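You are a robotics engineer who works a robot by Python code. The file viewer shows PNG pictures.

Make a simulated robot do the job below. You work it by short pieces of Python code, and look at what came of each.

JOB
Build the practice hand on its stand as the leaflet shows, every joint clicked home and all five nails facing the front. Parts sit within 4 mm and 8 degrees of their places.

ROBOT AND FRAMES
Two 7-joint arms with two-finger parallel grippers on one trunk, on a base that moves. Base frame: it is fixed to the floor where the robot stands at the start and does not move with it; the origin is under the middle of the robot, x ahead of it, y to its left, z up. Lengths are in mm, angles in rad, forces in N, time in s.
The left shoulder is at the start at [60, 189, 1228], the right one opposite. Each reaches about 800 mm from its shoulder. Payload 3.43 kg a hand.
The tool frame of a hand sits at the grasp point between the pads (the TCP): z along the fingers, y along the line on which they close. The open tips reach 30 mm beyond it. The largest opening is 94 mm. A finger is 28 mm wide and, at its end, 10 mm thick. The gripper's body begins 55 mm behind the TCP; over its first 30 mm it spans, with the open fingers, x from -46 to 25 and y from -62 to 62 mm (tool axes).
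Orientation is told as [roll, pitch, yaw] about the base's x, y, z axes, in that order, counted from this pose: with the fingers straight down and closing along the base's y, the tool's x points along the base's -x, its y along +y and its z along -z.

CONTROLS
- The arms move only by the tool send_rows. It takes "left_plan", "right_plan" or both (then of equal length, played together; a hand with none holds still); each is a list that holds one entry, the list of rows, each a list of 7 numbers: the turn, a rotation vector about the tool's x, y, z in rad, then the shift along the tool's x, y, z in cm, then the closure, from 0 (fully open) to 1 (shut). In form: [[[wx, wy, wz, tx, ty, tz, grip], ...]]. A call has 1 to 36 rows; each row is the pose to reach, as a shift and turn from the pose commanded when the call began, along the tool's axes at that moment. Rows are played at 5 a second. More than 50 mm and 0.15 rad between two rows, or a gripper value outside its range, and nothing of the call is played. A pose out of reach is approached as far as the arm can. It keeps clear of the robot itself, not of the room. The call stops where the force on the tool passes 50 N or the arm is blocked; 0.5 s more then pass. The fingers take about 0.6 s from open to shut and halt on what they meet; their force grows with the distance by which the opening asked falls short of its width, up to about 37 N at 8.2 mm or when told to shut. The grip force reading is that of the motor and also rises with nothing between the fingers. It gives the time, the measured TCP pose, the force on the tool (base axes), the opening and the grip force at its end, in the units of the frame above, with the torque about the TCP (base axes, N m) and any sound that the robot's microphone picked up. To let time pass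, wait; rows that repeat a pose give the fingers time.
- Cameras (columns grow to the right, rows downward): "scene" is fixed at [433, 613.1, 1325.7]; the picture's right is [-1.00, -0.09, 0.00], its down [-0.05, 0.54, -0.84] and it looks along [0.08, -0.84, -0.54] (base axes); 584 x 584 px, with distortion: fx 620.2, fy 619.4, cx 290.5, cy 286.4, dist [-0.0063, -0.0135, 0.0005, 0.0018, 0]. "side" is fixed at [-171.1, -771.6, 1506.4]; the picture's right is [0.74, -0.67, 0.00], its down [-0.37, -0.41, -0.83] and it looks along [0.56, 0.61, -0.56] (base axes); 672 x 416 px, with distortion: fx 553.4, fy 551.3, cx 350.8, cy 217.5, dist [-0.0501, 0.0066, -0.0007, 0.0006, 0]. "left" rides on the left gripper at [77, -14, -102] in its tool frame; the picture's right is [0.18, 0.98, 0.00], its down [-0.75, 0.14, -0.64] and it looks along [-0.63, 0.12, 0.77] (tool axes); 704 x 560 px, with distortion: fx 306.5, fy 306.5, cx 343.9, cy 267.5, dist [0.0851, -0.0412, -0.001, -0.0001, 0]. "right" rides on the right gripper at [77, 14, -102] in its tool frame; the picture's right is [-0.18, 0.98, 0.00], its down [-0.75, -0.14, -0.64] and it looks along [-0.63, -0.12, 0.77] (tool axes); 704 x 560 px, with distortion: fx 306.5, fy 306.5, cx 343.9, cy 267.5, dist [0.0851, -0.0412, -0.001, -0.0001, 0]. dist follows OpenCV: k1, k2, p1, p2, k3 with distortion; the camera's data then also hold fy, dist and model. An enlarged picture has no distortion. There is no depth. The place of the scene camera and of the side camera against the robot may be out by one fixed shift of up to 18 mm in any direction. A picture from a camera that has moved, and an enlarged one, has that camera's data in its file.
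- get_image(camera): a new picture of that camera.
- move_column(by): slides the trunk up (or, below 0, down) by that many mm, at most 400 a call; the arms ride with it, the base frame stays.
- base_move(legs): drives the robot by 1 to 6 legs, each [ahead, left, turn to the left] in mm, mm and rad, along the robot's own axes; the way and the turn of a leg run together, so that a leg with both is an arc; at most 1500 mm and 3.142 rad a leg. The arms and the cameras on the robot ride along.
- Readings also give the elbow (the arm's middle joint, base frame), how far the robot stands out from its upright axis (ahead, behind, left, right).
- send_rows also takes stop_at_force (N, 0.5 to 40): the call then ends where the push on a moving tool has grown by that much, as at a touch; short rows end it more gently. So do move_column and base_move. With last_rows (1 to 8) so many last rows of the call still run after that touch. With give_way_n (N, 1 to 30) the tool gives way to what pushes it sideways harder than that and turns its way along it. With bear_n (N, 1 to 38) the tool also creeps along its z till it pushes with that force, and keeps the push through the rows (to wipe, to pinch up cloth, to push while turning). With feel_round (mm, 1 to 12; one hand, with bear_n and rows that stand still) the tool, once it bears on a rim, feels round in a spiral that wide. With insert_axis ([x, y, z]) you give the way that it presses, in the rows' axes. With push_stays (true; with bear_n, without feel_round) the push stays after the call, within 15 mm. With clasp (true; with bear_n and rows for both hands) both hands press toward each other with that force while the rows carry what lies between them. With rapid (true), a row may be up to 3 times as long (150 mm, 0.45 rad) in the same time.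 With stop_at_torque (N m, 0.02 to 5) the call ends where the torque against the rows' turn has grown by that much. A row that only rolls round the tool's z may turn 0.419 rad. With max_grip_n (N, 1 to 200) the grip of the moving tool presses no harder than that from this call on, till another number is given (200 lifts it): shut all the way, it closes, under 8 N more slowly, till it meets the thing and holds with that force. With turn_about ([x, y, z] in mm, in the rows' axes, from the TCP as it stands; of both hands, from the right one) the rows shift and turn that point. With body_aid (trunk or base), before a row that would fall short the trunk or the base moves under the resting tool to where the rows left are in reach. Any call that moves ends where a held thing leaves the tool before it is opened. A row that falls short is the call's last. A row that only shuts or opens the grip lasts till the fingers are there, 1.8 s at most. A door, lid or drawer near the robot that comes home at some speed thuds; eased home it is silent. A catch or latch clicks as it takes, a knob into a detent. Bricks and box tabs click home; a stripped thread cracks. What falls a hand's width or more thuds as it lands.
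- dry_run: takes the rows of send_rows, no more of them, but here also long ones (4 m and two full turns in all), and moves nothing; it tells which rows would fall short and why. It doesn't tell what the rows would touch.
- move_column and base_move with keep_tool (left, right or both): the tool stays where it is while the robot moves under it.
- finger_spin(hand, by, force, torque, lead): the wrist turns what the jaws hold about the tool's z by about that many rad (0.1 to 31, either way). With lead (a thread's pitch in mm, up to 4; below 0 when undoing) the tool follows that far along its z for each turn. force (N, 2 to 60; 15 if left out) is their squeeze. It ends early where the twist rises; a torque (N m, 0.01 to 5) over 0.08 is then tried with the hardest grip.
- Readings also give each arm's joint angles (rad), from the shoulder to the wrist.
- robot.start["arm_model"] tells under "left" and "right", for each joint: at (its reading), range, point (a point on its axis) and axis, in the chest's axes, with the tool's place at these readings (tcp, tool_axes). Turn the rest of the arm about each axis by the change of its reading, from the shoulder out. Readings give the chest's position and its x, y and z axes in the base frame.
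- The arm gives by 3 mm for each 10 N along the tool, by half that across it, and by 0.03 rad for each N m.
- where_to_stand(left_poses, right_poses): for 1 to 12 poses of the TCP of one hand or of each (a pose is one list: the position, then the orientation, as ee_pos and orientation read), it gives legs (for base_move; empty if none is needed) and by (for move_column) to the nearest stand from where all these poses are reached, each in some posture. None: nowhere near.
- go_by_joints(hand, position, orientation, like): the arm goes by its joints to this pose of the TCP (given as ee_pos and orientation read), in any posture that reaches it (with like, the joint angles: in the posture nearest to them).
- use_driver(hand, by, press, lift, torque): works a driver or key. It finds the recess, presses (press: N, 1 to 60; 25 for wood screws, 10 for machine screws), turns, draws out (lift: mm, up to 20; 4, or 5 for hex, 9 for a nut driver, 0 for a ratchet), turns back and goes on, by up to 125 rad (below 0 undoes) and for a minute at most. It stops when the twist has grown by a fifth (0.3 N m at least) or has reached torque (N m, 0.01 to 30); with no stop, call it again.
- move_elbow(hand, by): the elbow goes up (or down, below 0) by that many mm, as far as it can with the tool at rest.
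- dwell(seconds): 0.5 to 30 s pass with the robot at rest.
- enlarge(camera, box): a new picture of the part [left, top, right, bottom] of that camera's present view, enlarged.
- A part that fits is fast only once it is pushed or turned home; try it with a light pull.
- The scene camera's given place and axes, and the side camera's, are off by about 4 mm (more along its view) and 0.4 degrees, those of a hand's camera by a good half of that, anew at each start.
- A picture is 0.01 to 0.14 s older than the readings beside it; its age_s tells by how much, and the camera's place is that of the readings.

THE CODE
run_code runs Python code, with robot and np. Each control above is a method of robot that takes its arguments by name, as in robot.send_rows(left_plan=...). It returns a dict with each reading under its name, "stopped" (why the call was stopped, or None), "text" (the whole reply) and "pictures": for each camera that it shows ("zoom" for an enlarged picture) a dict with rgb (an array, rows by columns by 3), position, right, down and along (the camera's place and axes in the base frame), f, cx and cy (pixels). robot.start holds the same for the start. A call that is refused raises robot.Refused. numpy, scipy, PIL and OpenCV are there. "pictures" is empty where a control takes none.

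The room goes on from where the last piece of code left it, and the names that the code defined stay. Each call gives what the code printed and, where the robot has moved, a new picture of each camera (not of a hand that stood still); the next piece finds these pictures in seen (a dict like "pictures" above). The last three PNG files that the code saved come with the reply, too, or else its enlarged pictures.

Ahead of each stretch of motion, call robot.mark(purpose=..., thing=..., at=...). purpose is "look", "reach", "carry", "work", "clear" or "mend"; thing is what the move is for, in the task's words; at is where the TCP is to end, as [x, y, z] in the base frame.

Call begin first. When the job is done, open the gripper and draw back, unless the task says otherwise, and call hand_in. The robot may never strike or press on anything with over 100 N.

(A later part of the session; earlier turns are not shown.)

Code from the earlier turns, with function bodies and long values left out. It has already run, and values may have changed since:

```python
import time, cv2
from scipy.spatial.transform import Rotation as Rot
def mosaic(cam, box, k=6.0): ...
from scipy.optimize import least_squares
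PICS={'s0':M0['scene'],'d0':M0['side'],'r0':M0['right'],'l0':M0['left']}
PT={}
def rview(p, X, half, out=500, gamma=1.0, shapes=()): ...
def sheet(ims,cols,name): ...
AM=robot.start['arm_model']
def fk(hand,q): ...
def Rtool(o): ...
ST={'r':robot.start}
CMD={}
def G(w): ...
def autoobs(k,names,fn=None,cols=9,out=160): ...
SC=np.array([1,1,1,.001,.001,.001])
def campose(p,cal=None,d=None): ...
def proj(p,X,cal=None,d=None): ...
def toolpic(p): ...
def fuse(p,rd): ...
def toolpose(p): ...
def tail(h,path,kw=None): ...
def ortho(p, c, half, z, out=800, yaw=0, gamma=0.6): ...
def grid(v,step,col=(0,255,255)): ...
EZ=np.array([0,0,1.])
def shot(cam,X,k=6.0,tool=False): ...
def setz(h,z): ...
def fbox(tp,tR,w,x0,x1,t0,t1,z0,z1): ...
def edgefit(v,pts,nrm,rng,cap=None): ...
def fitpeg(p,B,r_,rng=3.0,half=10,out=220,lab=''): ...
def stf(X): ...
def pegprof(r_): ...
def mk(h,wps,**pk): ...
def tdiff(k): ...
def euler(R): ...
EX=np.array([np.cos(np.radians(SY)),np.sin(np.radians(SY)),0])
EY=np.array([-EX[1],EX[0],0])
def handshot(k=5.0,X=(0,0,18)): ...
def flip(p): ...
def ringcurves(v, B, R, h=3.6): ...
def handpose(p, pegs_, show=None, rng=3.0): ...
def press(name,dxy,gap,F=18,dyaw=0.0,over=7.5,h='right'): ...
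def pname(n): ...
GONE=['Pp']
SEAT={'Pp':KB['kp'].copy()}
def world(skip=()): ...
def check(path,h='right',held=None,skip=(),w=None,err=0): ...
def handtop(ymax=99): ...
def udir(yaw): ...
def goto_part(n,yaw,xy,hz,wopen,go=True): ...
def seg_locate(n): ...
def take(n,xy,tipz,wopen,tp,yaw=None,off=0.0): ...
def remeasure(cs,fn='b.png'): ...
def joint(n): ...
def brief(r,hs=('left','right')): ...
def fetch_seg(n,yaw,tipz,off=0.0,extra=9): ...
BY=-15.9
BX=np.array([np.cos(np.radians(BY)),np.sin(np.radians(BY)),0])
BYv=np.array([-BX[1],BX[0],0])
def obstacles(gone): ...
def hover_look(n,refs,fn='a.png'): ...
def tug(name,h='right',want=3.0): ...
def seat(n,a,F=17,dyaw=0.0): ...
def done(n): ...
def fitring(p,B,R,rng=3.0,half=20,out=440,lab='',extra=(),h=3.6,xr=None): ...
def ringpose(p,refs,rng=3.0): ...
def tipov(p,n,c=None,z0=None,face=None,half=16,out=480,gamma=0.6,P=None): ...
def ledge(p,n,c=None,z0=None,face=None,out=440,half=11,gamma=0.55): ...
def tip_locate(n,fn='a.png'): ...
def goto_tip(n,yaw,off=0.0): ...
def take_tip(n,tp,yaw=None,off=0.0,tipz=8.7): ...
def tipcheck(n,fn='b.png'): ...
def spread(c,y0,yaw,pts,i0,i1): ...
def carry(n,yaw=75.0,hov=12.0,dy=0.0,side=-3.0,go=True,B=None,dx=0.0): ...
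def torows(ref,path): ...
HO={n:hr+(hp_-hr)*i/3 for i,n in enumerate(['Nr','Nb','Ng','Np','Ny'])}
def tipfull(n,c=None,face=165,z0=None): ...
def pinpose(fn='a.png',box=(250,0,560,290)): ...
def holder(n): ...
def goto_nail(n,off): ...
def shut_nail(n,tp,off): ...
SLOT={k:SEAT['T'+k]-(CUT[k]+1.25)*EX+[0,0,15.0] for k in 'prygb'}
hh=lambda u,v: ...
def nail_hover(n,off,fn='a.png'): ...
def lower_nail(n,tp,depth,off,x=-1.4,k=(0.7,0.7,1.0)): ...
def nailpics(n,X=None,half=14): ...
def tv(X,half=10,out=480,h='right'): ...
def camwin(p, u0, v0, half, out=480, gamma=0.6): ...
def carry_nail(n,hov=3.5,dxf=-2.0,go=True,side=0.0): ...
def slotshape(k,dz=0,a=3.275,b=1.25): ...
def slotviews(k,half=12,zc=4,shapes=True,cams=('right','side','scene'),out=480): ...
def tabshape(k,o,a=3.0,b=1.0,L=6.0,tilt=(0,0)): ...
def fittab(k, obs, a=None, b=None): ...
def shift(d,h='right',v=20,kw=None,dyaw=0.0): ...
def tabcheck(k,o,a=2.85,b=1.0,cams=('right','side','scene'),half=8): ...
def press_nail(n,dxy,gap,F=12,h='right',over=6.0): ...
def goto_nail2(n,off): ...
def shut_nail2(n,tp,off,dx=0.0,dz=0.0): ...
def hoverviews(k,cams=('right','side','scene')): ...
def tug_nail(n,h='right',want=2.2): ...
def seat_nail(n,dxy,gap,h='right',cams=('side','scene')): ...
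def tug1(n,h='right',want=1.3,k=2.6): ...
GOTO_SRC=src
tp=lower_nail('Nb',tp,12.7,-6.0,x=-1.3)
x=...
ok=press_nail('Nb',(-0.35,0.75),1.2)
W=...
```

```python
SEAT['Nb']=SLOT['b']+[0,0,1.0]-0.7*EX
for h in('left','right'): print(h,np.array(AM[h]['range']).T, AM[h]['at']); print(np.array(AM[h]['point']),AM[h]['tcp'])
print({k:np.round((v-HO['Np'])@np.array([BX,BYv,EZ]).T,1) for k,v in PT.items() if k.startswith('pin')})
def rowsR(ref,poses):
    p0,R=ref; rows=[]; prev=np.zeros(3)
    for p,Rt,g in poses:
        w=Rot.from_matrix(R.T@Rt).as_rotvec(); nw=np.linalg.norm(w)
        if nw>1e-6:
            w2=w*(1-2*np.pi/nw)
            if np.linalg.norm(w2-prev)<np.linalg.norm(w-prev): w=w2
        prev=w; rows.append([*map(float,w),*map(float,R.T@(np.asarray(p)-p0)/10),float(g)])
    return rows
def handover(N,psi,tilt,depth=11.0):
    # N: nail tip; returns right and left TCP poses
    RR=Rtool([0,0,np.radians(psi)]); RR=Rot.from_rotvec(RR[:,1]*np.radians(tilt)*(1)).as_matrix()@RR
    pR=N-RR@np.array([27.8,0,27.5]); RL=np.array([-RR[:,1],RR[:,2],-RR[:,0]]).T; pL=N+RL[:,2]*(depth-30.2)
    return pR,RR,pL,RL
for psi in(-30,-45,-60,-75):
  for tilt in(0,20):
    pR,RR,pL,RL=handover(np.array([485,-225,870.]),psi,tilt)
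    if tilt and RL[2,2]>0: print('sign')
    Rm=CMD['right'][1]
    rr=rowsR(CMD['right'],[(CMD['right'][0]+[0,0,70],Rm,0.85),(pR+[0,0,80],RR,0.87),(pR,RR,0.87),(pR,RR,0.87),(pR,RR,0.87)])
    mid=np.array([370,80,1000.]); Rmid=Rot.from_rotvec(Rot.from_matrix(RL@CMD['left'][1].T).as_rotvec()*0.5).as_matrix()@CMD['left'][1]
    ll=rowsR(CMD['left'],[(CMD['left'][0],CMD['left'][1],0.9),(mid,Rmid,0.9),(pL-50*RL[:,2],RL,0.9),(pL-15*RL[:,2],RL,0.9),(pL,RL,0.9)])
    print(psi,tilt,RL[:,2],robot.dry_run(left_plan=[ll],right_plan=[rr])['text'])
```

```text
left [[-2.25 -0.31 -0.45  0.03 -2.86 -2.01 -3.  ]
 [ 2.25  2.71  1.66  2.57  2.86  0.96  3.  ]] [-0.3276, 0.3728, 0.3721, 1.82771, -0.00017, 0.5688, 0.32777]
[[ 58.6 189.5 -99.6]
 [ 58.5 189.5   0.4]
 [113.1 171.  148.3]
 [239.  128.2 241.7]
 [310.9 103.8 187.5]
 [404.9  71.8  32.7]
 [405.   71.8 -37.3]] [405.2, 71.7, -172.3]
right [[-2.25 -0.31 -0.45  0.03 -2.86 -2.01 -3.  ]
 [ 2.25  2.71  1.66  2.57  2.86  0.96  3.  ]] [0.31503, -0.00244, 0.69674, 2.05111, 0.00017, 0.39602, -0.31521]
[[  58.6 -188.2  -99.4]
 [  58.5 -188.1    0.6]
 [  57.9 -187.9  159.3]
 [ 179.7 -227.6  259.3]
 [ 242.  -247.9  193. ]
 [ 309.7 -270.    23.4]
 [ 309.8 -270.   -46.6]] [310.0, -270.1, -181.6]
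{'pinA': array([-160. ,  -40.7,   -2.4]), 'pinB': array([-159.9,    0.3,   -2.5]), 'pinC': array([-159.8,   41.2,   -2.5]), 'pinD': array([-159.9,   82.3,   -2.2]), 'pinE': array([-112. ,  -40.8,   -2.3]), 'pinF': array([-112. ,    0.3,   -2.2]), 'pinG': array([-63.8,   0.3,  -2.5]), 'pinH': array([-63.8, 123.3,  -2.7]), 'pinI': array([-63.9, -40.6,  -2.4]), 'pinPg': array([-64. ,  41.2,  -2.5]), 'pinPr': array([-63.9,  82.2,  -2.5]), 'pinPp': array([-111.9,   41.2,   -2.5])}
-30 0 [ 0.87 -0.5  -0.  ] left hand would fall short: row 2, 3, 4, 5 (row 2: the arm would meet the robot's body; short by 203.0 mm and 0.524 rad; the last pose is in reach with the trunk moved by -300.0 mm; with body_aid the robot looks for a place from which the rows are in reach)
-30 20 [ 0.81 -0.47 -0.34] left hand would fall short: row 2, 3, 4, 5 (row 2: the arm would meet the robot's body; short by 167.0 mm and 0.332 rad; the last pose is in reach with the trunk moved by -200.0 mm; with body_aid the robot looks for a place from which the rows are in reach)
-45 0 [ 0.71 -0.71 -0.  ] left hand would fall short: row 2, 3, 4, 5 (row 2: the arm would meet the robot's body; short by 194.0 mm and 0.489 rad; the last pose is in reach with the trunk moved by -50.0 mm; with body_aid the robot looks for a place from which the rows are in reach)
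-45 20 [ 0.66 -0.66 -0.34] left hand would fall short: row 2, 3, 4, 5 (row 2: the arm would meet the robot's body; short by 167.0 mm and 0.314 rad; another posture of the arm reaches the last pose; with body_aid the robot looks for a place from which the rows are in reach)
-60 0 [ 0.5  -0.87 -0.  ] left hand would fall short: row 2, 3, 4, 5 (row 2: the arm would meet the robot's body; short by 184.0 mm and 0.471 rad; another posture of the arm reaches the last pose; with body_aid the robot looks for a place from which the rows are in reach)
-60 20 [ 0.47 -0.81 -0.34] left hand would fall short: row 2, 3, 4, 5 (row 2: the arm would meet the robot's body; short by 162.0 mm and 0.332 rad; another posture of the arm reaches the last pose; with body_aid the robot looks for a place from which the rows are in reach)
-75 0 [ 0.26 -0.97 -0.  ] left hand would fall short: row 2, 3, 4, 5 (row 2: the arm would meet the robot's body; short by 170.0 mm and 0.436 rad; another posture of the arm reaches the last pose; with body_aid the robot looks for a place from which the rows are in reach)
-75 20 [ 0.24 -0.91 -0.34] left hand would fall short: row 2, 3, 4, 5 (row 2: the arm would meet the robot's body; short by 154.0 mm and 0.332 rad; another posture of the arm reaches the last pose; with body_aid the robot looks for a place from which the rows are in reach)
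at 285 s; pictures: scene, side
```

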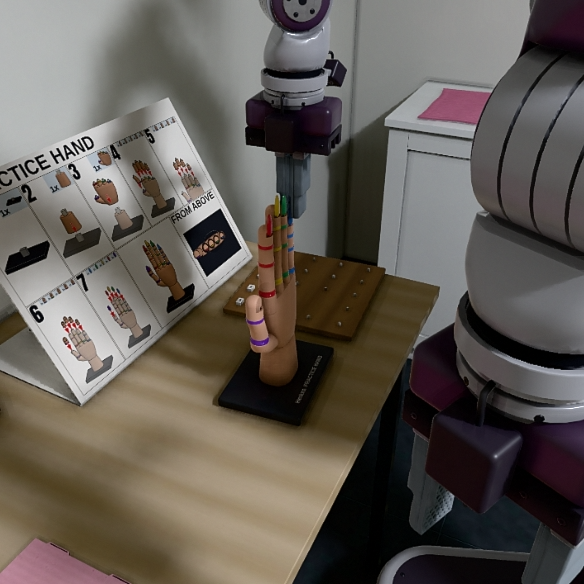

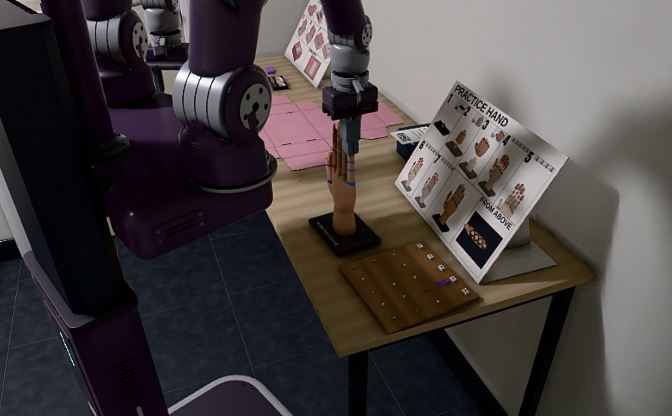

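```python
def slerp(Ra,Rb,t): return Rot.from_rotvec(Rot.from_matrix(Rb@Ra.T).as_rotvec()*t).as_matrix()@Ra
def Rz(d): return Rot.from_euler('z',d,degrees=True).as_matrix()
def Rtilt(yaw,az,b):
    # vertical tool of that yaw, its fingers tipped by b deg toward azimuth az
    ax=np.cross([0,0,-1],udir(az)); return Rot.from_rotvec(ax*np.radians(b)).as_matrix()@Rtool([0,0,np.radians(yaw)])
CH=np.array(ST['r']['chest_position']) if 'chest_position' in ST['r'] else np.array([123.2,45.9,1211.6])
print(CH,[k for k in ST['r'].keys()])
def ikR(h,p,R,q0,wq=2.0):
    lo,hi=np.array(AM[h]['range']).T
    def f(q):
        x,Rq,_=fk(h,q); return np.r_[x+CH-p,200*Rot.from_matrix(Rq@R.T).as_rotvec(),wq*0.1*(q-q0)]
    s=least_squares(f,np.clip(q0,lo+1e-3,hi-1e-3),bounds=(lo,hi)); return s.x,np.linalg.norm(s.fun[:6])
TH=SLOT['p']+3*EY-3*EX+[0,0,52]
for N,psi in(([565,207,890.],-45),([575,190,920.],-45),([575,190,920.],-30),([560,200,920.],-60),([575,190,950.],-30)):
    N=np.array(N); pR,RR,pL,RL=handover(N,psi,0); Rm=CMD['right'][1]; c=CMD['right'][0]
    rr=[(c+[0,0,70],Rm,0.85),(np.r_[pR[:2],1090],RR,0.87)]+[(pR,RR,0.87)]*5+[(np.r_[pR[:2],1090],RR,0.7),([450,-250,1090],RR,0.7)]+[([450,-250,1090],RR,0.7)]*3
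    p0=CMD['left'][0]; pre=pL-60*RL[:,2]
    ll=[(p0,CMD['left'][1],0.9),(p0+[70,20,-5],Rtilt(45,25,30),0.9),((p0+[70,20,-5]+pre)/2+[20,10,0],Rtilt(psi+90,psi+25,60),0.9),(pre,RL,0.9),(pL-15*RL[:,2],RL,0.9),(pL,RL,0.9),(pL,RL,0.9),(pL,RL,0.9),(pL,RL,0.9),
        ([570,190,960],Rtilt(psi+100,psi+30,45),0.9),([550,130,1000],Rtilt(70,0,12),0.9),(TH,Rtool([0,0,np.radians(75)]),0.9)]
    print(N,psi,robot.dry_run(left_plan=[rowsR(CMD['left'],ll)],right_plan=[rowsR(CMD['right'],rr)])['text'])
```

```text
[ 123.2   45.9 1211.6] ['stopped', 'text', 'time', 'left_ee_pos', 'left_orientation', 'left_wrist_force', 'left_mean force', 'left_torque', 'left_gripper_width', 'left_finger_force', 'left_joint angles', 'left_elbow', 'right_ee_pos', 'right_orientation', 'right_wrist_force', 'right_mean force', 'right_torque', 'right_gripper_width', 'right_finger_force', 'right_joint angles', 'right_elbow', "right joints allow a turn about the tool's z of", 'trunk travel left (down, up)', 'robot x, y, heading', 'stands out', 'chest position', 'chest axes', 'pictures']
[565. 207. 890.] -45 left hand would fall short: row 3, 4, 5, 6, 7, 8, 9, 10, 12 (row 3: joint 3, 6 at its end (1 is at the shoulder); short by 6.0 mm and 0.052 rad; another posture of the arm reaches the last pose; with body_aid the robot looks for a place from which the rows are in reach)
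right hand would fall short: row 2, 3, 8 (row 2: joint 3, 6 at its end (1 is at the shoulder); short by 32.0 mm and 0.262 rad; another posture of the arm reaches the last pose; with body_aid the robot looks for a place from which the rows are in reach)
[575. 190. 920.] -45 left hand would fall short: row 3, 4, 5, 6, 7, 8, 9, 10, 12 (row 3: joint 3, 6 at its end (1 is at the shoulder); short by 3.0 mm and 0.035 rad; another posture of the arm reaches the last pose; with body_aid the robot looks for a place from which the rows are in reach)
right hand would fall short: row 2, 3, 8 (row 2: joint 6 at its end (1 is at the shoulder); short by 31.0 mm and 0.279 rad; another posture of the arm reaches the last pose; with body_aid the robot looks for a place from which the rows are in reach)
[575. 190. 920.] -30 left hand would fall short: row 3, 4, 5, 6, 7, 8, 9, 10, 11, 12 (row 3: joint 3, 6 at its end (1 is at the shoulder); short by 9.0 mm and 0.052 rad; another posture of the arm reaches the last pose; with body_aid the robot looks for a place from which the rows are in reach)
right hand would fall short: row 2, 3, 8 (row 2: joint 6 at its end (1 is at the shoulder); short by 33.0 mm and 0.227 rad; another posture of the arm reaches the last pose; with body_aid the robot looks for a place from which the rows are in reach)
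[560. 200. 920.] -60 left hand would fall short: row 3, 4, 5, 6, 7, 8, 9, 10, 12 (row 3: joint 6 at its end (1 is at the shoulder); short by 12.0 mm and 0.105 rad; another posture of the arm reaches the last pose; with body_aid the robot looks for a place from which the rows are in reach)
right hand would fall short: row 2, 8 (row 2: joint 6 at its end (1 is at the shoulder); short by 16.0 mm and 0.14 rad; another posture of the arm reaches the last pose; with body_aid the robot looks for a place from which the rows are in reach)
[575. 190. 950.] -30 left hand would fall short: row 3, 4, 5, 6, 7, 8, 9, 10, 11, 12 (row 3: joint 2, 3, 6 at its end (1 is at the shoulder); short by 5.0 mm and 0.035 rad; another posture of the arm reaches the last pose; with body_aid the robot looks for a place from which the rows are in reach)
right hand would fall short: row 2, 3, 8 (row 2: joint 6 at its end (1 is at the shoulder); short by 33.0 mm and 0.227 rad; another posture of the arm reaches the last pose; with body_aid the robot looks for a place from which the rows are in reach)
at 285 s; pictures: scene, side
```

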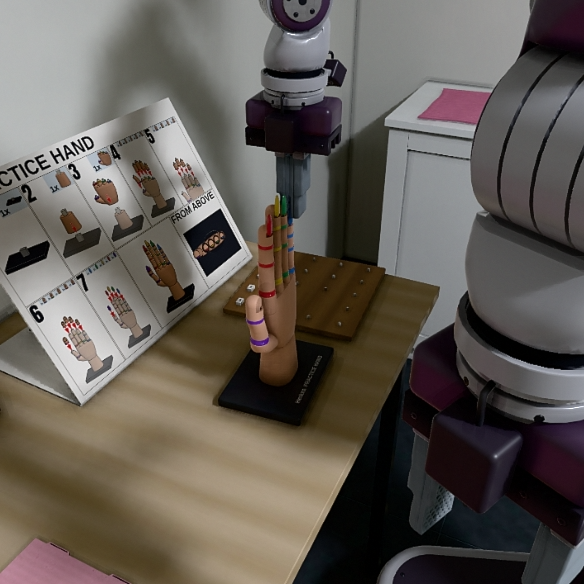

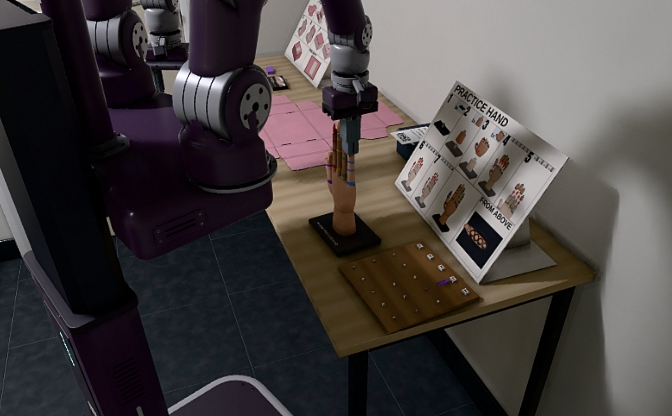

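```python
def ikbest(h,p,R,seeds):
    lo,hi=np.array(AM[h]['range']).T; best=None
    def f(q):
        x,Rq,_=fk(h,q); m=np.minimum(q-lo,hi-q); return np.r_[x+CH-p,200*Rot.from_matrix(Rq@R.T).as_rotvec(),3*np.maximum(0,0.6-m),0.4*(q[2]-0.5)]
    for q0 in seeds:
        s=least_squares(f,np.clip(q0,lo+1e-2,hi-1e-2),bounds=(lo,hi),max_nfev=60)
        if best is None or s.cost<best.cost: best=s
    q=best.x; return q,np.linalg.norm(best.fun[:6]),np.minimum(q-lo,hi-q).min()
qL=np.array(ST['r']['left_joint angles']); qR=np.array(ST['r']['right_joint angles']); print(qL,qR)
for N in([540,170,900.],[580,170,900.],[560,200,900.],[560,170,950.]):
  for psi in(-50,-70,-90,-110):
    for tilt in(0,25,40):
        pR,RR,pL,RL=handover(np.array(N),psi,tilt)
        a=ikbest('right',pR,RR,[qR,qR*[1,1,1,1,1,1,0]]); b=ikbest('left',pL,RL,[np.array([0.3,0.7,0.5,1.6,s,-1.2,0]) for s in(-1.2,1.2)])
        if a[1]<1 and b[1]<1 and min(a[2],b[2])>0.15: print(N,psi,tilt,'R',a[0],round(a[2],2),'L',b[0],round(b[2],2))
```

```text
[0.74 0.21 0.31 2.4  0.   0.22 0.04] [-0.29  0.21  0.62  1.83 -0.01  0.47 -1.01]
[540, 170, 900.0] -50 0 R [-0.66  1.    0.13  1.4   0.    0.61  1.53] 0.35 L [ 0.46  1.08  1.06  1.18 -1.34 -1.61  1.39] 0.39
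[540, 170, 900.0] -70 0 R [-0.66  0.98  0.13  1.46  0.    0.58  1.88] 0.38 L [ 0.48  1.42  0.33  1.48 -1.7  -1.56  1.48] 0.45
[540, 170, 900.0] -70 25 R [-0.46  1.03  0.14  1.52  0.86  0.59  0.92] 0.37 L [ 0.41  1.03  0.5   1.67 -1.61 -1.13  1.51] 0.88
[540, 170, 900.0] -70 40 R [-0.35  1.13  0.13  1.48  1.13  0.79  0.59] 0.17 L [ 0.31  0.86  0.5   1.79 -1.52 -0.87  1.56] 0.77
[540, 170, 900.0] -90 0 R [-0.67  0.96  0.13  1.5   0.    0.55  2.24] 0.41 L [ 0.42  1.55  0.14  1.28 -1.98 -1.64  1.73] 0.37
[540, 170, 900.0] -90 25 R [-0.49  0.85  0.36  1.58  1.25  0.41  0.88] 0.55 L [ 0.37  1.07  0.5   1.38 -2.01 -1.21  1.76] 0.8
[540, 170, 900.0] -90 40 R [-0.38  0.82  0.61  1.44  1.6   0.64  0.44] 0.32 L [ 0.29  0.9   0.5   1.54 -2.   -0.94  1.8 ] 0.86
[540, 170, 900.0] -110 0 R [-0.69  0.95  0.14  1.53  0.    0.53  2.6 ] 0.4 L [ 0.32  1.68  0.11  0.87 -2.19 -1.86  1.95] 0.15
[540, 170, 900.0] -110 25 R [-0.56  0.73  0.51  1.64  1.87  0.28  0.64] 0.68 L [ 0.29  1.19  0.43  1.1  -2.31 -1.4   1.91] 0.55
[540, 170, 900.0] -110 40 R [-0.47  0.51  1.08  1.3   2.11  0.54  0.34] 0.42 L [ 0.23  1.08  0.28  1.43 -2.33 -1.09  1.9 ] 0.53
[580, 170, 900.0] -50 0 R [-0.61  1.09  0.11  1.21  0.    0.73  1.48] 0.23 L [ 0.4   1.08  1.07  1.05 -1.27 -1.58  1.52] 0.42
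[580, 170, 900.0] -70 0 R [-0.61  1.06  0.12  1.27  0.    0.69  1.83] 0.27 L [ 0.42  1.42  0.37  1.3  -1.65 -1.57  1.62] 0.43
[580, 170, 900.0] -70 25 R [-0.42  1.1   0.13  1.32  0.72  0.69  1.05] 0.27 L [ 0.37  1.04  0.5   1.52 -1.62 -1.14  1.65] 0.87
[580, 170, 900.0] -90 0 R [-0.62  1.04  0.12  1.32  0.    0.66  2.19] 0.3 L [ 0.38  1.61  0.14  1.07 -1.93 -1.69  1.88] 0.32
[580, 170, 900.0] -90 25 R [-0.44  1.    0.17  1.53  1.04  0.46  1.06] 0.5 L [ 0.33  1.12  0.5   1.19 -2.03 -1.26  1.9 ] 0.74
[580, 170, 900.0] -90 40 R [-0.34  1.03  0.27  1.49  1.48  0.65  0.55] 0.31 L [ 0.26  0.95  0.5   1.36 -2.06 -1.    1.96] 0.8
[580, 170, 900.0] -110 25 R [-0.5   0.78  0.5   1.48 -1.72 -0.29 -2.09] 0.92 L [ 0.26  1.4   0.15  1.06 -2.3  -1.47  2.01] 0.53
[580, 170, 900.0] -110 40 R [-0.42  0.58  1.06  1.13  1.87  0.5   0.57] 0.46 L [ 0.21  1.16  0.25  1.23 -2.37 -1.19  2.02] 0.5
[560, 200, 900.0] -50 0 R [-0.68  1.1   0.11  1.19  0.    0.74  1.55] 0.22 L [ 0.53  1.08  1.06  1.07 -1.4  -1.58  1.5 ] 0.43
[560, 200, 900.0] -70 0 R [-0.68  1.07  0.12  1.26  0.    0.7   1.9 ] 0.26 L [ 0.53  1.47  0.26  1.4  -1.75 -1.57  1.59] 0.43
[560, 200, 900.0] -70 25 R [-0.49  1.09  0.13  1.35  0.76  0.65  1.08] 0.31 L [ 0.47  1.04  0.5   1.55 -1.71 -1.14  1.63] 0.87
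[560, 200, 900.0] -90 0 R [-0.69  1.05  0.12  1.31  0.    0.67  2.26] 0.29 L [ 0.46  1.6   0.14  1.11 -2.02 -1.7   1.84] 0.31
[560, 200, 900.0] -90 25 R [-0.52  0.96  0.25  1.5   1.08  0.43  1.1 ] 0.53 L [ 0.42  1.11  0.5   1.23 -2.09 -1.27  1.86] 0.73
[560, 200, 900.0] -90 40 R [-0.43  0.94  0.44  1.41  1.55  0.63  0.56] 0.33 L [ 0.35  0.94  0.5   1.41 -2.12 -1.    1.9 ] 0.75
[560, 200, 900.0] -110 25 R [-0.59  0.78  0.5   1.49 -1.63 -0.25 -2.09] 0.91 L [ 0.33  1.37  0.15  1.13 -2.36 -1.47  1.95] 0.5
[560, 200, 900.0] -110 40 R [-0.52  0.57  1.07  1.16  2.01  0.48  0.51] 0.48 L [ 0.28  1.16  0.2   1.34 -2.41 -1.17  1.95] 0.46
[560, 170, 950.0] -50 0 R [-0.63  0.93  0.11  1.35  0.    0.75  1.5 ] 0.21 L [ 0.43  0.88  1.07  1.32 -1.3  -1.6   1.45] 0.4
[560, 170, 950.0] -70 0 R [-0.64  0.91  0.12  1.4   0.    0.72  1.86] 0.24 L [ 0.45  1.25  0.35  1.57 -1.67 -1.57  1.54] 0.44
[560, 170, 950.0] -70 25 R [-0.44  0.94  0.13  1.48  0.72  0.69  1.07] 0.27 L [ 0.39  0.87  0.5   1.72 -1.63 -1.14  1.63] 0.85
[560, 170, 950.0] -90 0 R [-0.64  0.88  0.12  1.45  0.    0.69  2.21] 0.27 L [ 0.4   1.41  0.14  1.37 -1.96 -1.66  1.78] 0.35
[560, 170, 950.0] -90 25 R [-0.46  0.84  0.16  1.68  1.01  0.46  1.12] 0.5 L [ 0.35  0.94  0.5   1.41 -2.03 -1.25  1.87] 0.76
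[560, 170, 950.0] -90 40 R [-0.36  0.85  0.29  1.65  1.48  0.65  0.56] 0.31 L [ 0.27  0.77  0.5   1.54 -2.07 -1.    1.95] 0.79
[560, 170, 950.0] -110 25 R [-0.53  0.61  0.5   1.62  1.32  0.28  1.18] 0.68 L [ 0.27  1.16  0.25  1.24 -2.31 -1.44  1.97] 0.56
[560, 170, 950.0] -110 40 R [-0.44  0.34  1.12  1.27 -1.32 -0.49 -2.5 ] 0.5 L [ 0.22  0.98  0.26  1.43 -2.37 -1.17  2.  ] 0.5
at 285 s; pictures: none, as the robot has not moved
```

```python
cN=HO['Np']-18*BX
sd=shot('side',cN-[0,0,2])
vs=[]
for p in(PICS['Np_g1'],PICS['Np_g2'],sd,pp0 if 'pp0' in globals() else PICS['Np_g1']):
    v=grid(ortho(p,cN,25,774.8,out=700,yaw=BY),28); vs.append(v)
sheet(vs[:3],3,'a.png')
```

```text
at 285 s; pictures: none, as the robot has not moved
```

View /workdir/runs/start0/a.png

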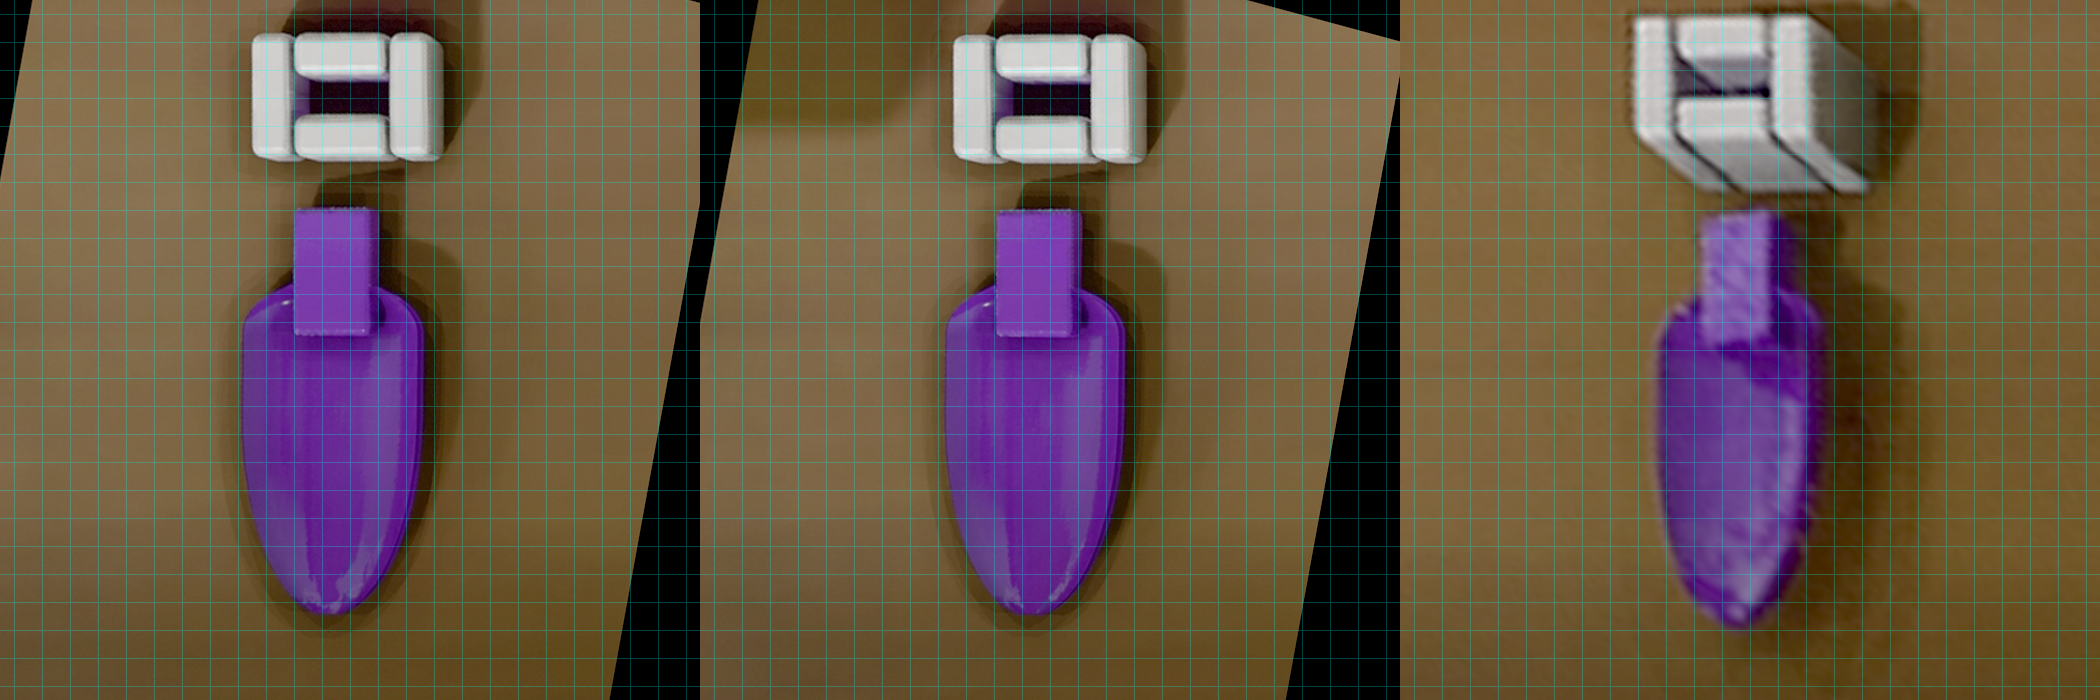

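```python
exec(GOTO_SRC.replace('def goto_part','def goto_mend').replace("purpose='reach'","purpose='mend'"))
if 'Np' not in GONE: GONE.append('Np')
xy=(HO['Np']-21.2*BX+1.1*BYv)[:2]
BFm=np.array([BX,BYv,EZ])
def lieviews(X,half=26,fn='a.png'):
    p=fuse(mosaic('right',[120,0,600,300],k=4.0),ST['r']); PICS['tmp']=p
    ob,ims=autoobs('tmp',[n for n in PT if n.startswith('pin')],out=160)
    Xs=np.array([PT[n] for n in ob]); uv=np.array(list(ob.values()))
    s=least_squares(lambda x:np.r_[((proj(p,Xs,None,x*SC)-uv)/1.5).ravel(),x[:3]/1.0,x[3:]/1.5],np.zeros(6),loss='soft_l1',f_scale=1.5); p['d']=s.x*SC
    tp,tR=toolpose(p); print(list(ob),'res',(s.fun[:-6]*1.5).std().round(2),'tool rel holder',(tp-HO['Np'])@BFm.T,'tips above board %.2f'%(tp[2]-30.2-770.5),'tool-cmd',(tp-CMD['right'][0])@BFm.T,euler(tR))
    ph=shot('right',X,k=5.0); ph['d']=p['d']; sd_=shot('side',X); fb=fbox(tp,tR,ST['r']['right_gripper_width'],-14,14,1,10.4,30.2,8)
    a=grid(ortho(ph,X,25,774.0,out=700,yaw=BY),28); b=rview(sd_,X+[0,0,8],30,700,gamma=0.6,shapes=fb+holder('Np')[:1])
    sheet([a,b],2,fn); return tp,tR,ph
if goto_mend('Np',-16.9,xy,770.5+30.2+10,23):
    tp,tR,ph=lieviews(HO['Np']-22*BX-[0,0,2])
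    W=slotviews('g',half=45,zc=-10,cams=('side','scene'),shapes=False); sheet(W,2,'b.png')
```

```text
clearance {'tip': (4.2, 'Nb', 0), 'fing': (9.3, 'Ng', 0), 'body': (35.3, 'Ng', 6), 'cam': (93.5, 'Ng', 0)}
rows 18 target [ 538.38 -282.94  810.7 ] -16.9 err [ 0.02 -0.06 -2.7 ]
  t 291.0 right [ 538.4 -283.   808. ] [ -0.11   0.11 -16.96] F [-0.1  0.6  0.3] w 22.8 gf 0.1
['pinG', 'pinI', 'pinPg', 'pinPr'] res 0.65 tool rel holder [-21.21   1.54  32.9 ] tips above board 7.70 tool-cmd [-0.01  0.44 -2.3 ] [ -0.09   0.05 -16.99]
at 291 s; pictures: scene, right, side, a.png, b.png
```

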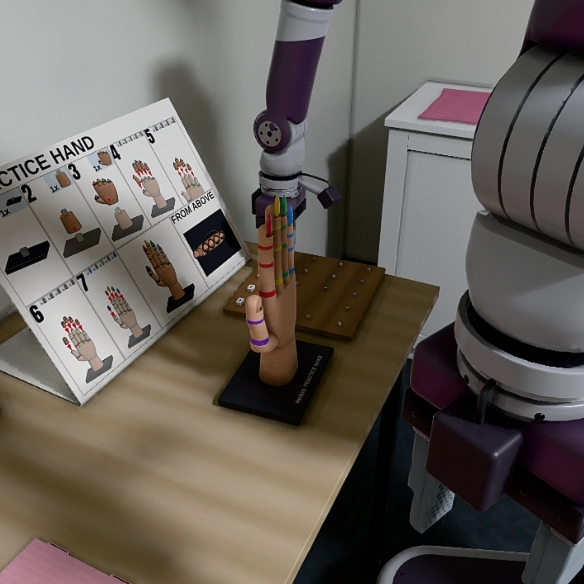

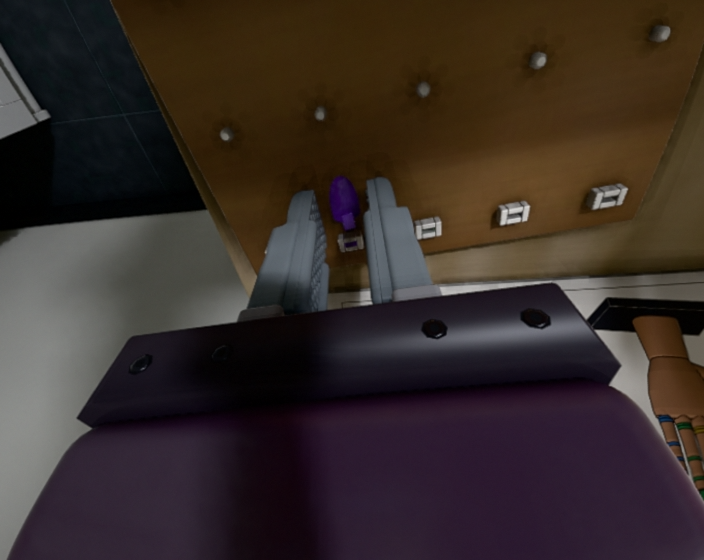

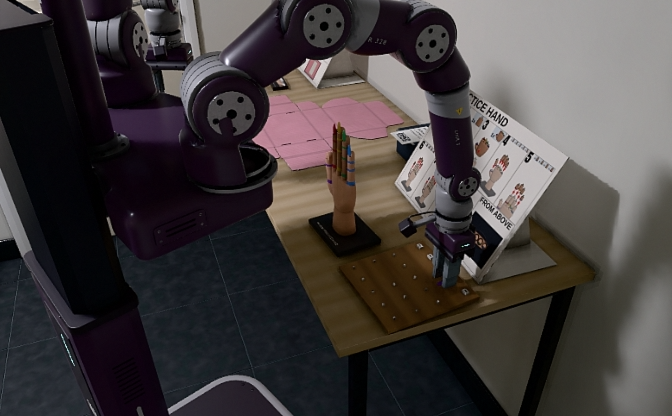

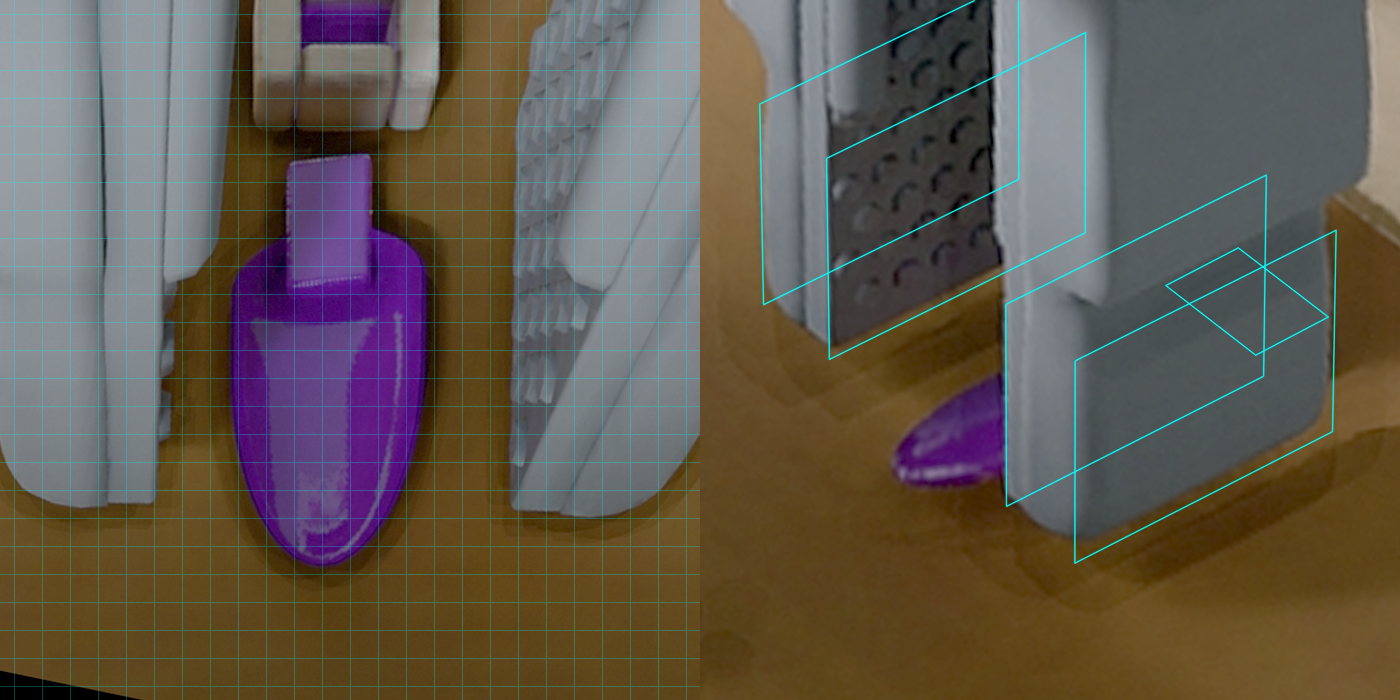

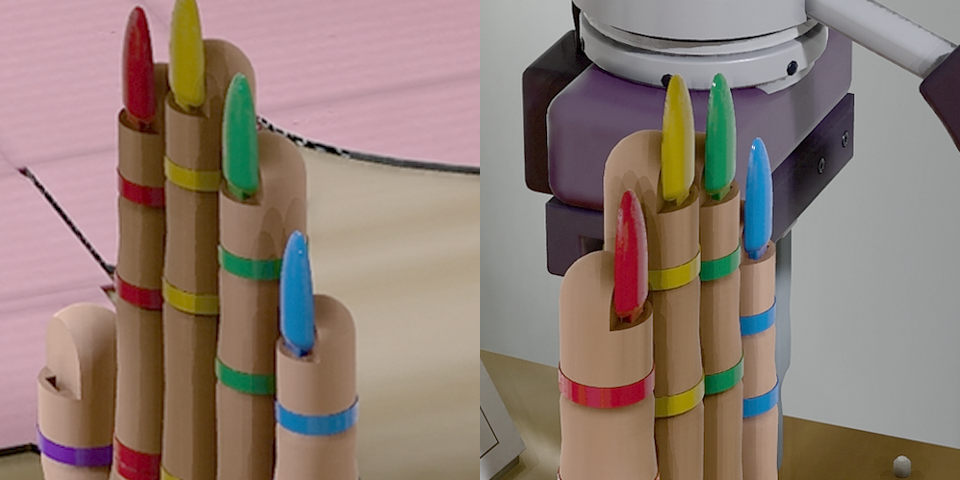

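```python
def edge_rays(p,xs,z=774.0,half=12,kind='nail'):
    out=[]
    for x_ in xs:
        ys=np.arange(-half,half,0.02); P=np.r_[HO['Np'][:2],z]+x_*BX+ys[:,None]*BYv
        acc=0
        for dx in(-0.4,0,0.4):
            uv=proj(p,P+dx*BX).astype(np.float32); acc=acc+cv2.remap(p['rgb'],uv[None,:,0],uv[None,:,1],cv2.INTER_LINEAR)[0].astype(float)/3
        s=(acc[:,2]-acc[:,1])/(acc.sum(1)+10); hi=np.percentile(s[np.abs(ys-1.4)<5],50); lo=np.percentile(s,8); m=np.where(s>(hi+lo)/2)[0]; m=m[np.abs(ys[m]-1.4)<9]
        out.append((P[m.min()],P[m.max()]))
    return out
views=[PICS['Np_g1'],PICS['Np_g2'],sd,ph]
for x_ in(-18,-21,-24):
    E=[edge_rays(p,[x_])[0] for p in views]; res=[]
    for s in(0,1):
        A=[];b=[]
        for p,e in zip(views,E):
            C=(campose(p)[0]-HO['Np'])@BFm.T; q=(e[s]-HO['Np'])@BFm.T; d=(q-C)[1:]; nrm=np.array([d[1],-d[0]])/np.linalg.norm(d); A.append(nrm); b.append(nrm@q[1:])
        sol=np.linalg.lstsq(np.array(A),np.array(b),rcond=None)[0]; res.append(sol); print(x_,s,'y %.2f above board %.2f'%(sol[0],sol[1]+HO['Np'][2]-770.5),np.array(A)@sol-b)
    print('  width',np.linalg.norm(res[0]-res[1]).round(2),'roll',np.degrees(np.arctan2(*(res[1]-res[0])[::-1])).round(1))
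h2=shot('right',HO['Np']-8*BX); h2['d']=ph['d']
sheet([grid(ortho(h2,HO['Np']-4.5*BX,10,773.5,out=600,yaw=BY),30),grid(ortho(PICS['Np_g2'],HO['Np']-4.5*BX,10,775.3,out=600,yaw=BY),30)],2,'a.png')
```

```text
-18 0 y -5.41 above board 4.41 [ 0.03 -0.06  0.01  0.02]
-18 1 y 8.31 above board 2.28 [-0.03 -0.15  0.08  0.1 ]
  width 13.88 roll -8.8
-21 0 y -5.41 above board 4.28 [ 0.07 -0.03 -0.02 -0.03]
-21 1 y 8.40 above board 2.27 [-0.06 -0.2   0.12  0.15]
  width 13.95 roll -8.3
-24 0 y -5.32 above board 4.31 [ 0.06 -0.05 -0.   -0.01]
-24 1 y 8.39 above board 2.31 [-0.08 -0.22  0.14  0.18]
  width 13.86 roll -8.3
at 291 s; pictures: a.png
```

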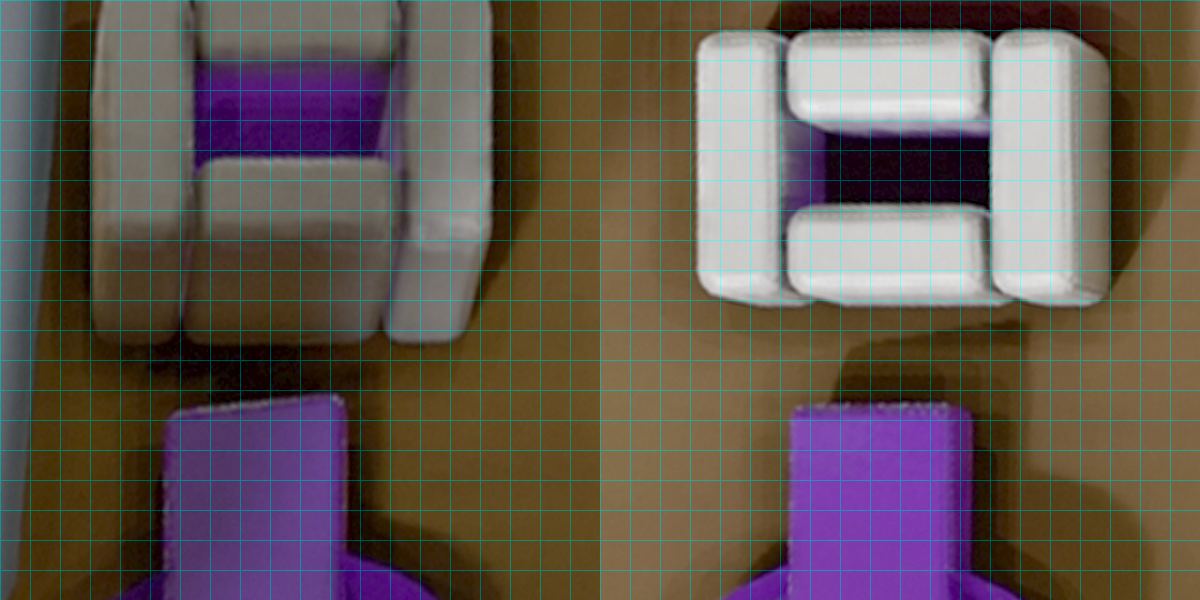

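```python
c=CMD['right'][0].copy(); rel=(tp-HO['Np'])@BFm.T; d=(-9.3-rel[0])*BX+(0.35-rel[1])*BYv
robot.mark(purpose='mend',thing=pname('Np'),at=[float(x) for x in tp+d-[0,0,7.7]])
o=[0,0,-15.9]
path=[(c+0.4*d-[0,0,0.7],[0,0,-16.5],G(22)),(c+0.8*d-[0,0,2.0],[0,0,-16.1],G(22)),(c+d-[0,0,4.5],o,G(22))]+[(c+d-[0,0,z],o,G(22)) for z in(6.5,7.7,8.7,9.7,10.7,11.7)]
z0=ST['r']['right_ee_pos'][2]
r=tail('right',path,dict(stop_at_force=4)); print(r['text'].split('\n')[-1], 'sank',z0-r['right_ee_pos'][2])
if r['stopped']: setz('right',c[2]-(z0-r['right_ee_pos'][2]))
tp,tR,ph=lieviews(HO['Np']-18*BX-[0,0,2])
```

```text
rows 9 target [ 549.51 -287.35  799.  ] -15.9 err [-0.11 -0.65  1.8 ]
  t 293.3 right [ 549.4 -288.   800.8] [  0.06  -0.23 -15.99] F [-0.5  0.  -0.3] w 22.0 gf 0.1
  | stopped in row 9 (right hand): the force on the tool changed by as much as was asked; the commanded pose now l
stopped in row 9 (right hand): the force on the tool changed by as much as was asked; the commanded pose now lies on the row's line, as far along as the tool got sank 7.2000000000000455
['pinG', 'pinI', 'pinPg', 'pinPr'] res 0.6 tool rel holder [-9.52 -0.36 25.09] tips above board -0.11 tool-cmd [-0.23 -0.27 -2.91] [  0.07  -0.3  -16.05]
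at 293 s; pictures: scene, right, side, a.png
```

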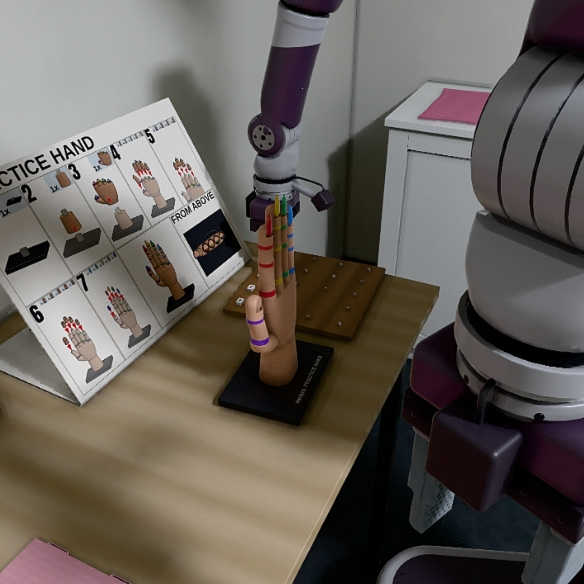

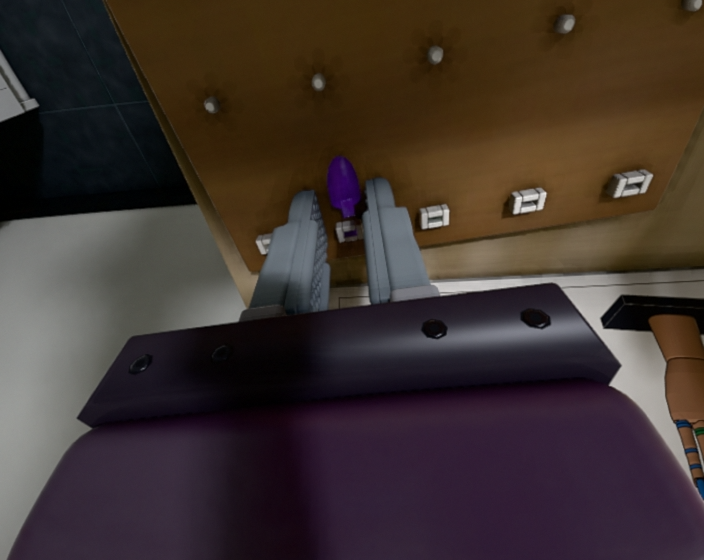

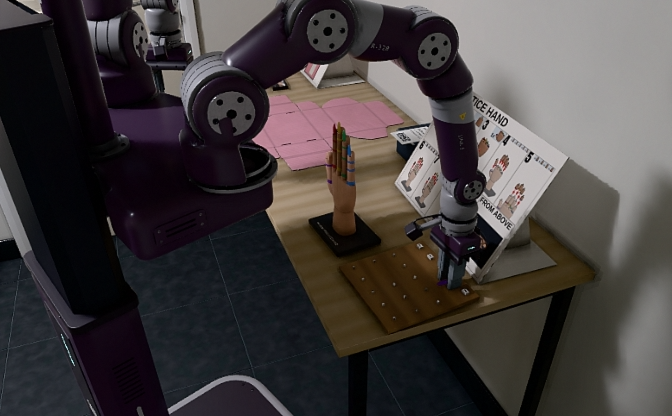

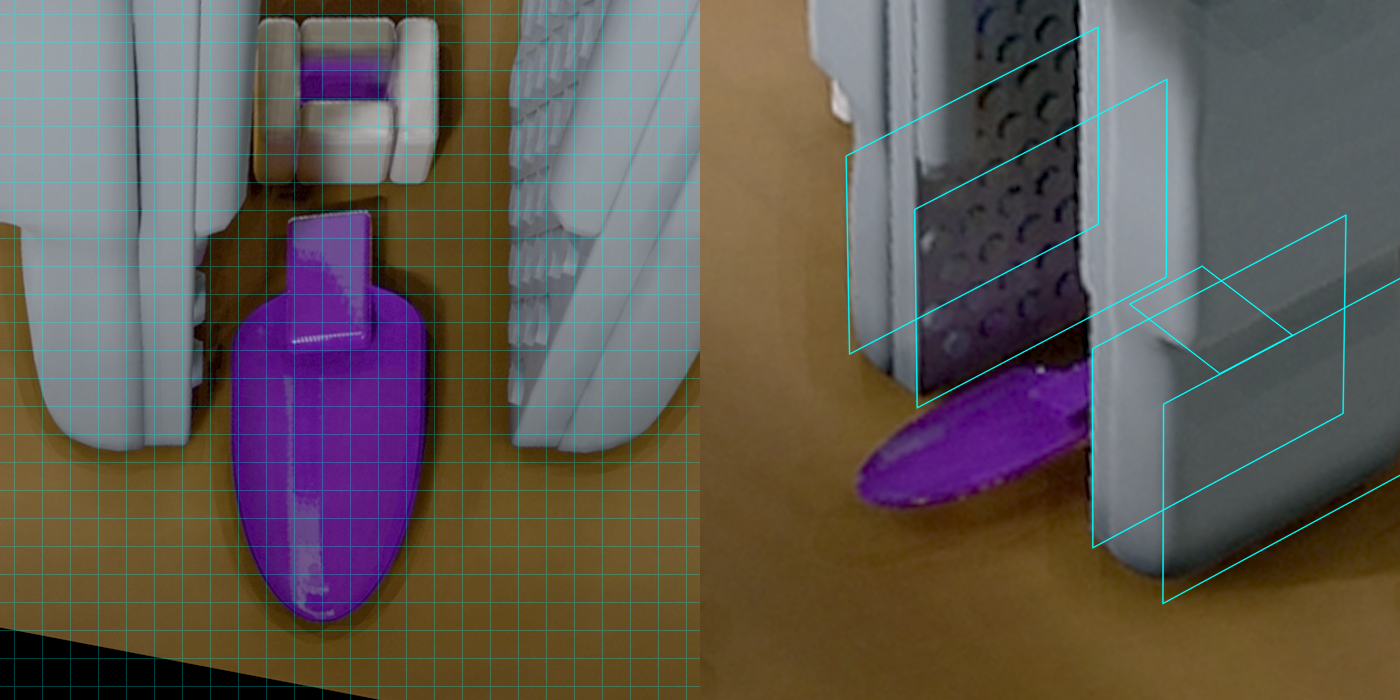

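```python
c=CMD['right'][0]+0.55*BYv+[0,0,0.1]
r=tail('right',[(c,[0,0,-15.9],G(19)),(c,[0,0,-15.9],1.0)],dict(max_grip_n=7))
def toolview(h,Xt,half,out=640,k=5.0,gamma=0.6,shapes=(),plane=None):
    p=toolpic(shot(h,np.asarray(Xt,float),k=k,tool=True)); return p
def tortho(p,c,half,z,out=640,gamma=0.6):
    # tool-frame plane z; picture down = +x, right = -y
    s=2*half/out; W_=lambda u,v:np.array([c[0]+(v-out/2)*s,c[1]-(u-out/2)*s,z])
    src=np.float32([[0,0],[out,0],[out,out],[0,out]]); H=cv2.getPerspectiveTransform(src,np.float32([proj(p,W_(*q)) for q in src]))
    im=cv2.warpPerspective(p['rgb'],H,(out,out),flags=cv2.INTER_CUBIC|cv2.WARP_INVERSE_MAP)
    return dict(im=((im/255.)**gamma*255).astype(np.uint8).copy(),H=H,p=p,W=W_)
P0=toolview('right',[10,0,27],20); T0=grid(tortho(P0,(10,0),20,27),32); X=HO['Np']-24*BX+[0,0,0]; S0=rview(shot('side',X),X,20,640,gamma=0.6)
sheet([T0,S0],2,'a.png')
```

```text
rows 2 target [ 549.66 -286.82  803.6 ] -15.9 err [ 0.44  0.42 -2.3 ]
  t 294.9 right [ 550.1 -286.4  801.3] [  0.    -0.11 -15.87] F [0.7 0.5 3. ] w 12.5 gf 7.6
at 295 s; pictures: scene, right, side, a.png
```

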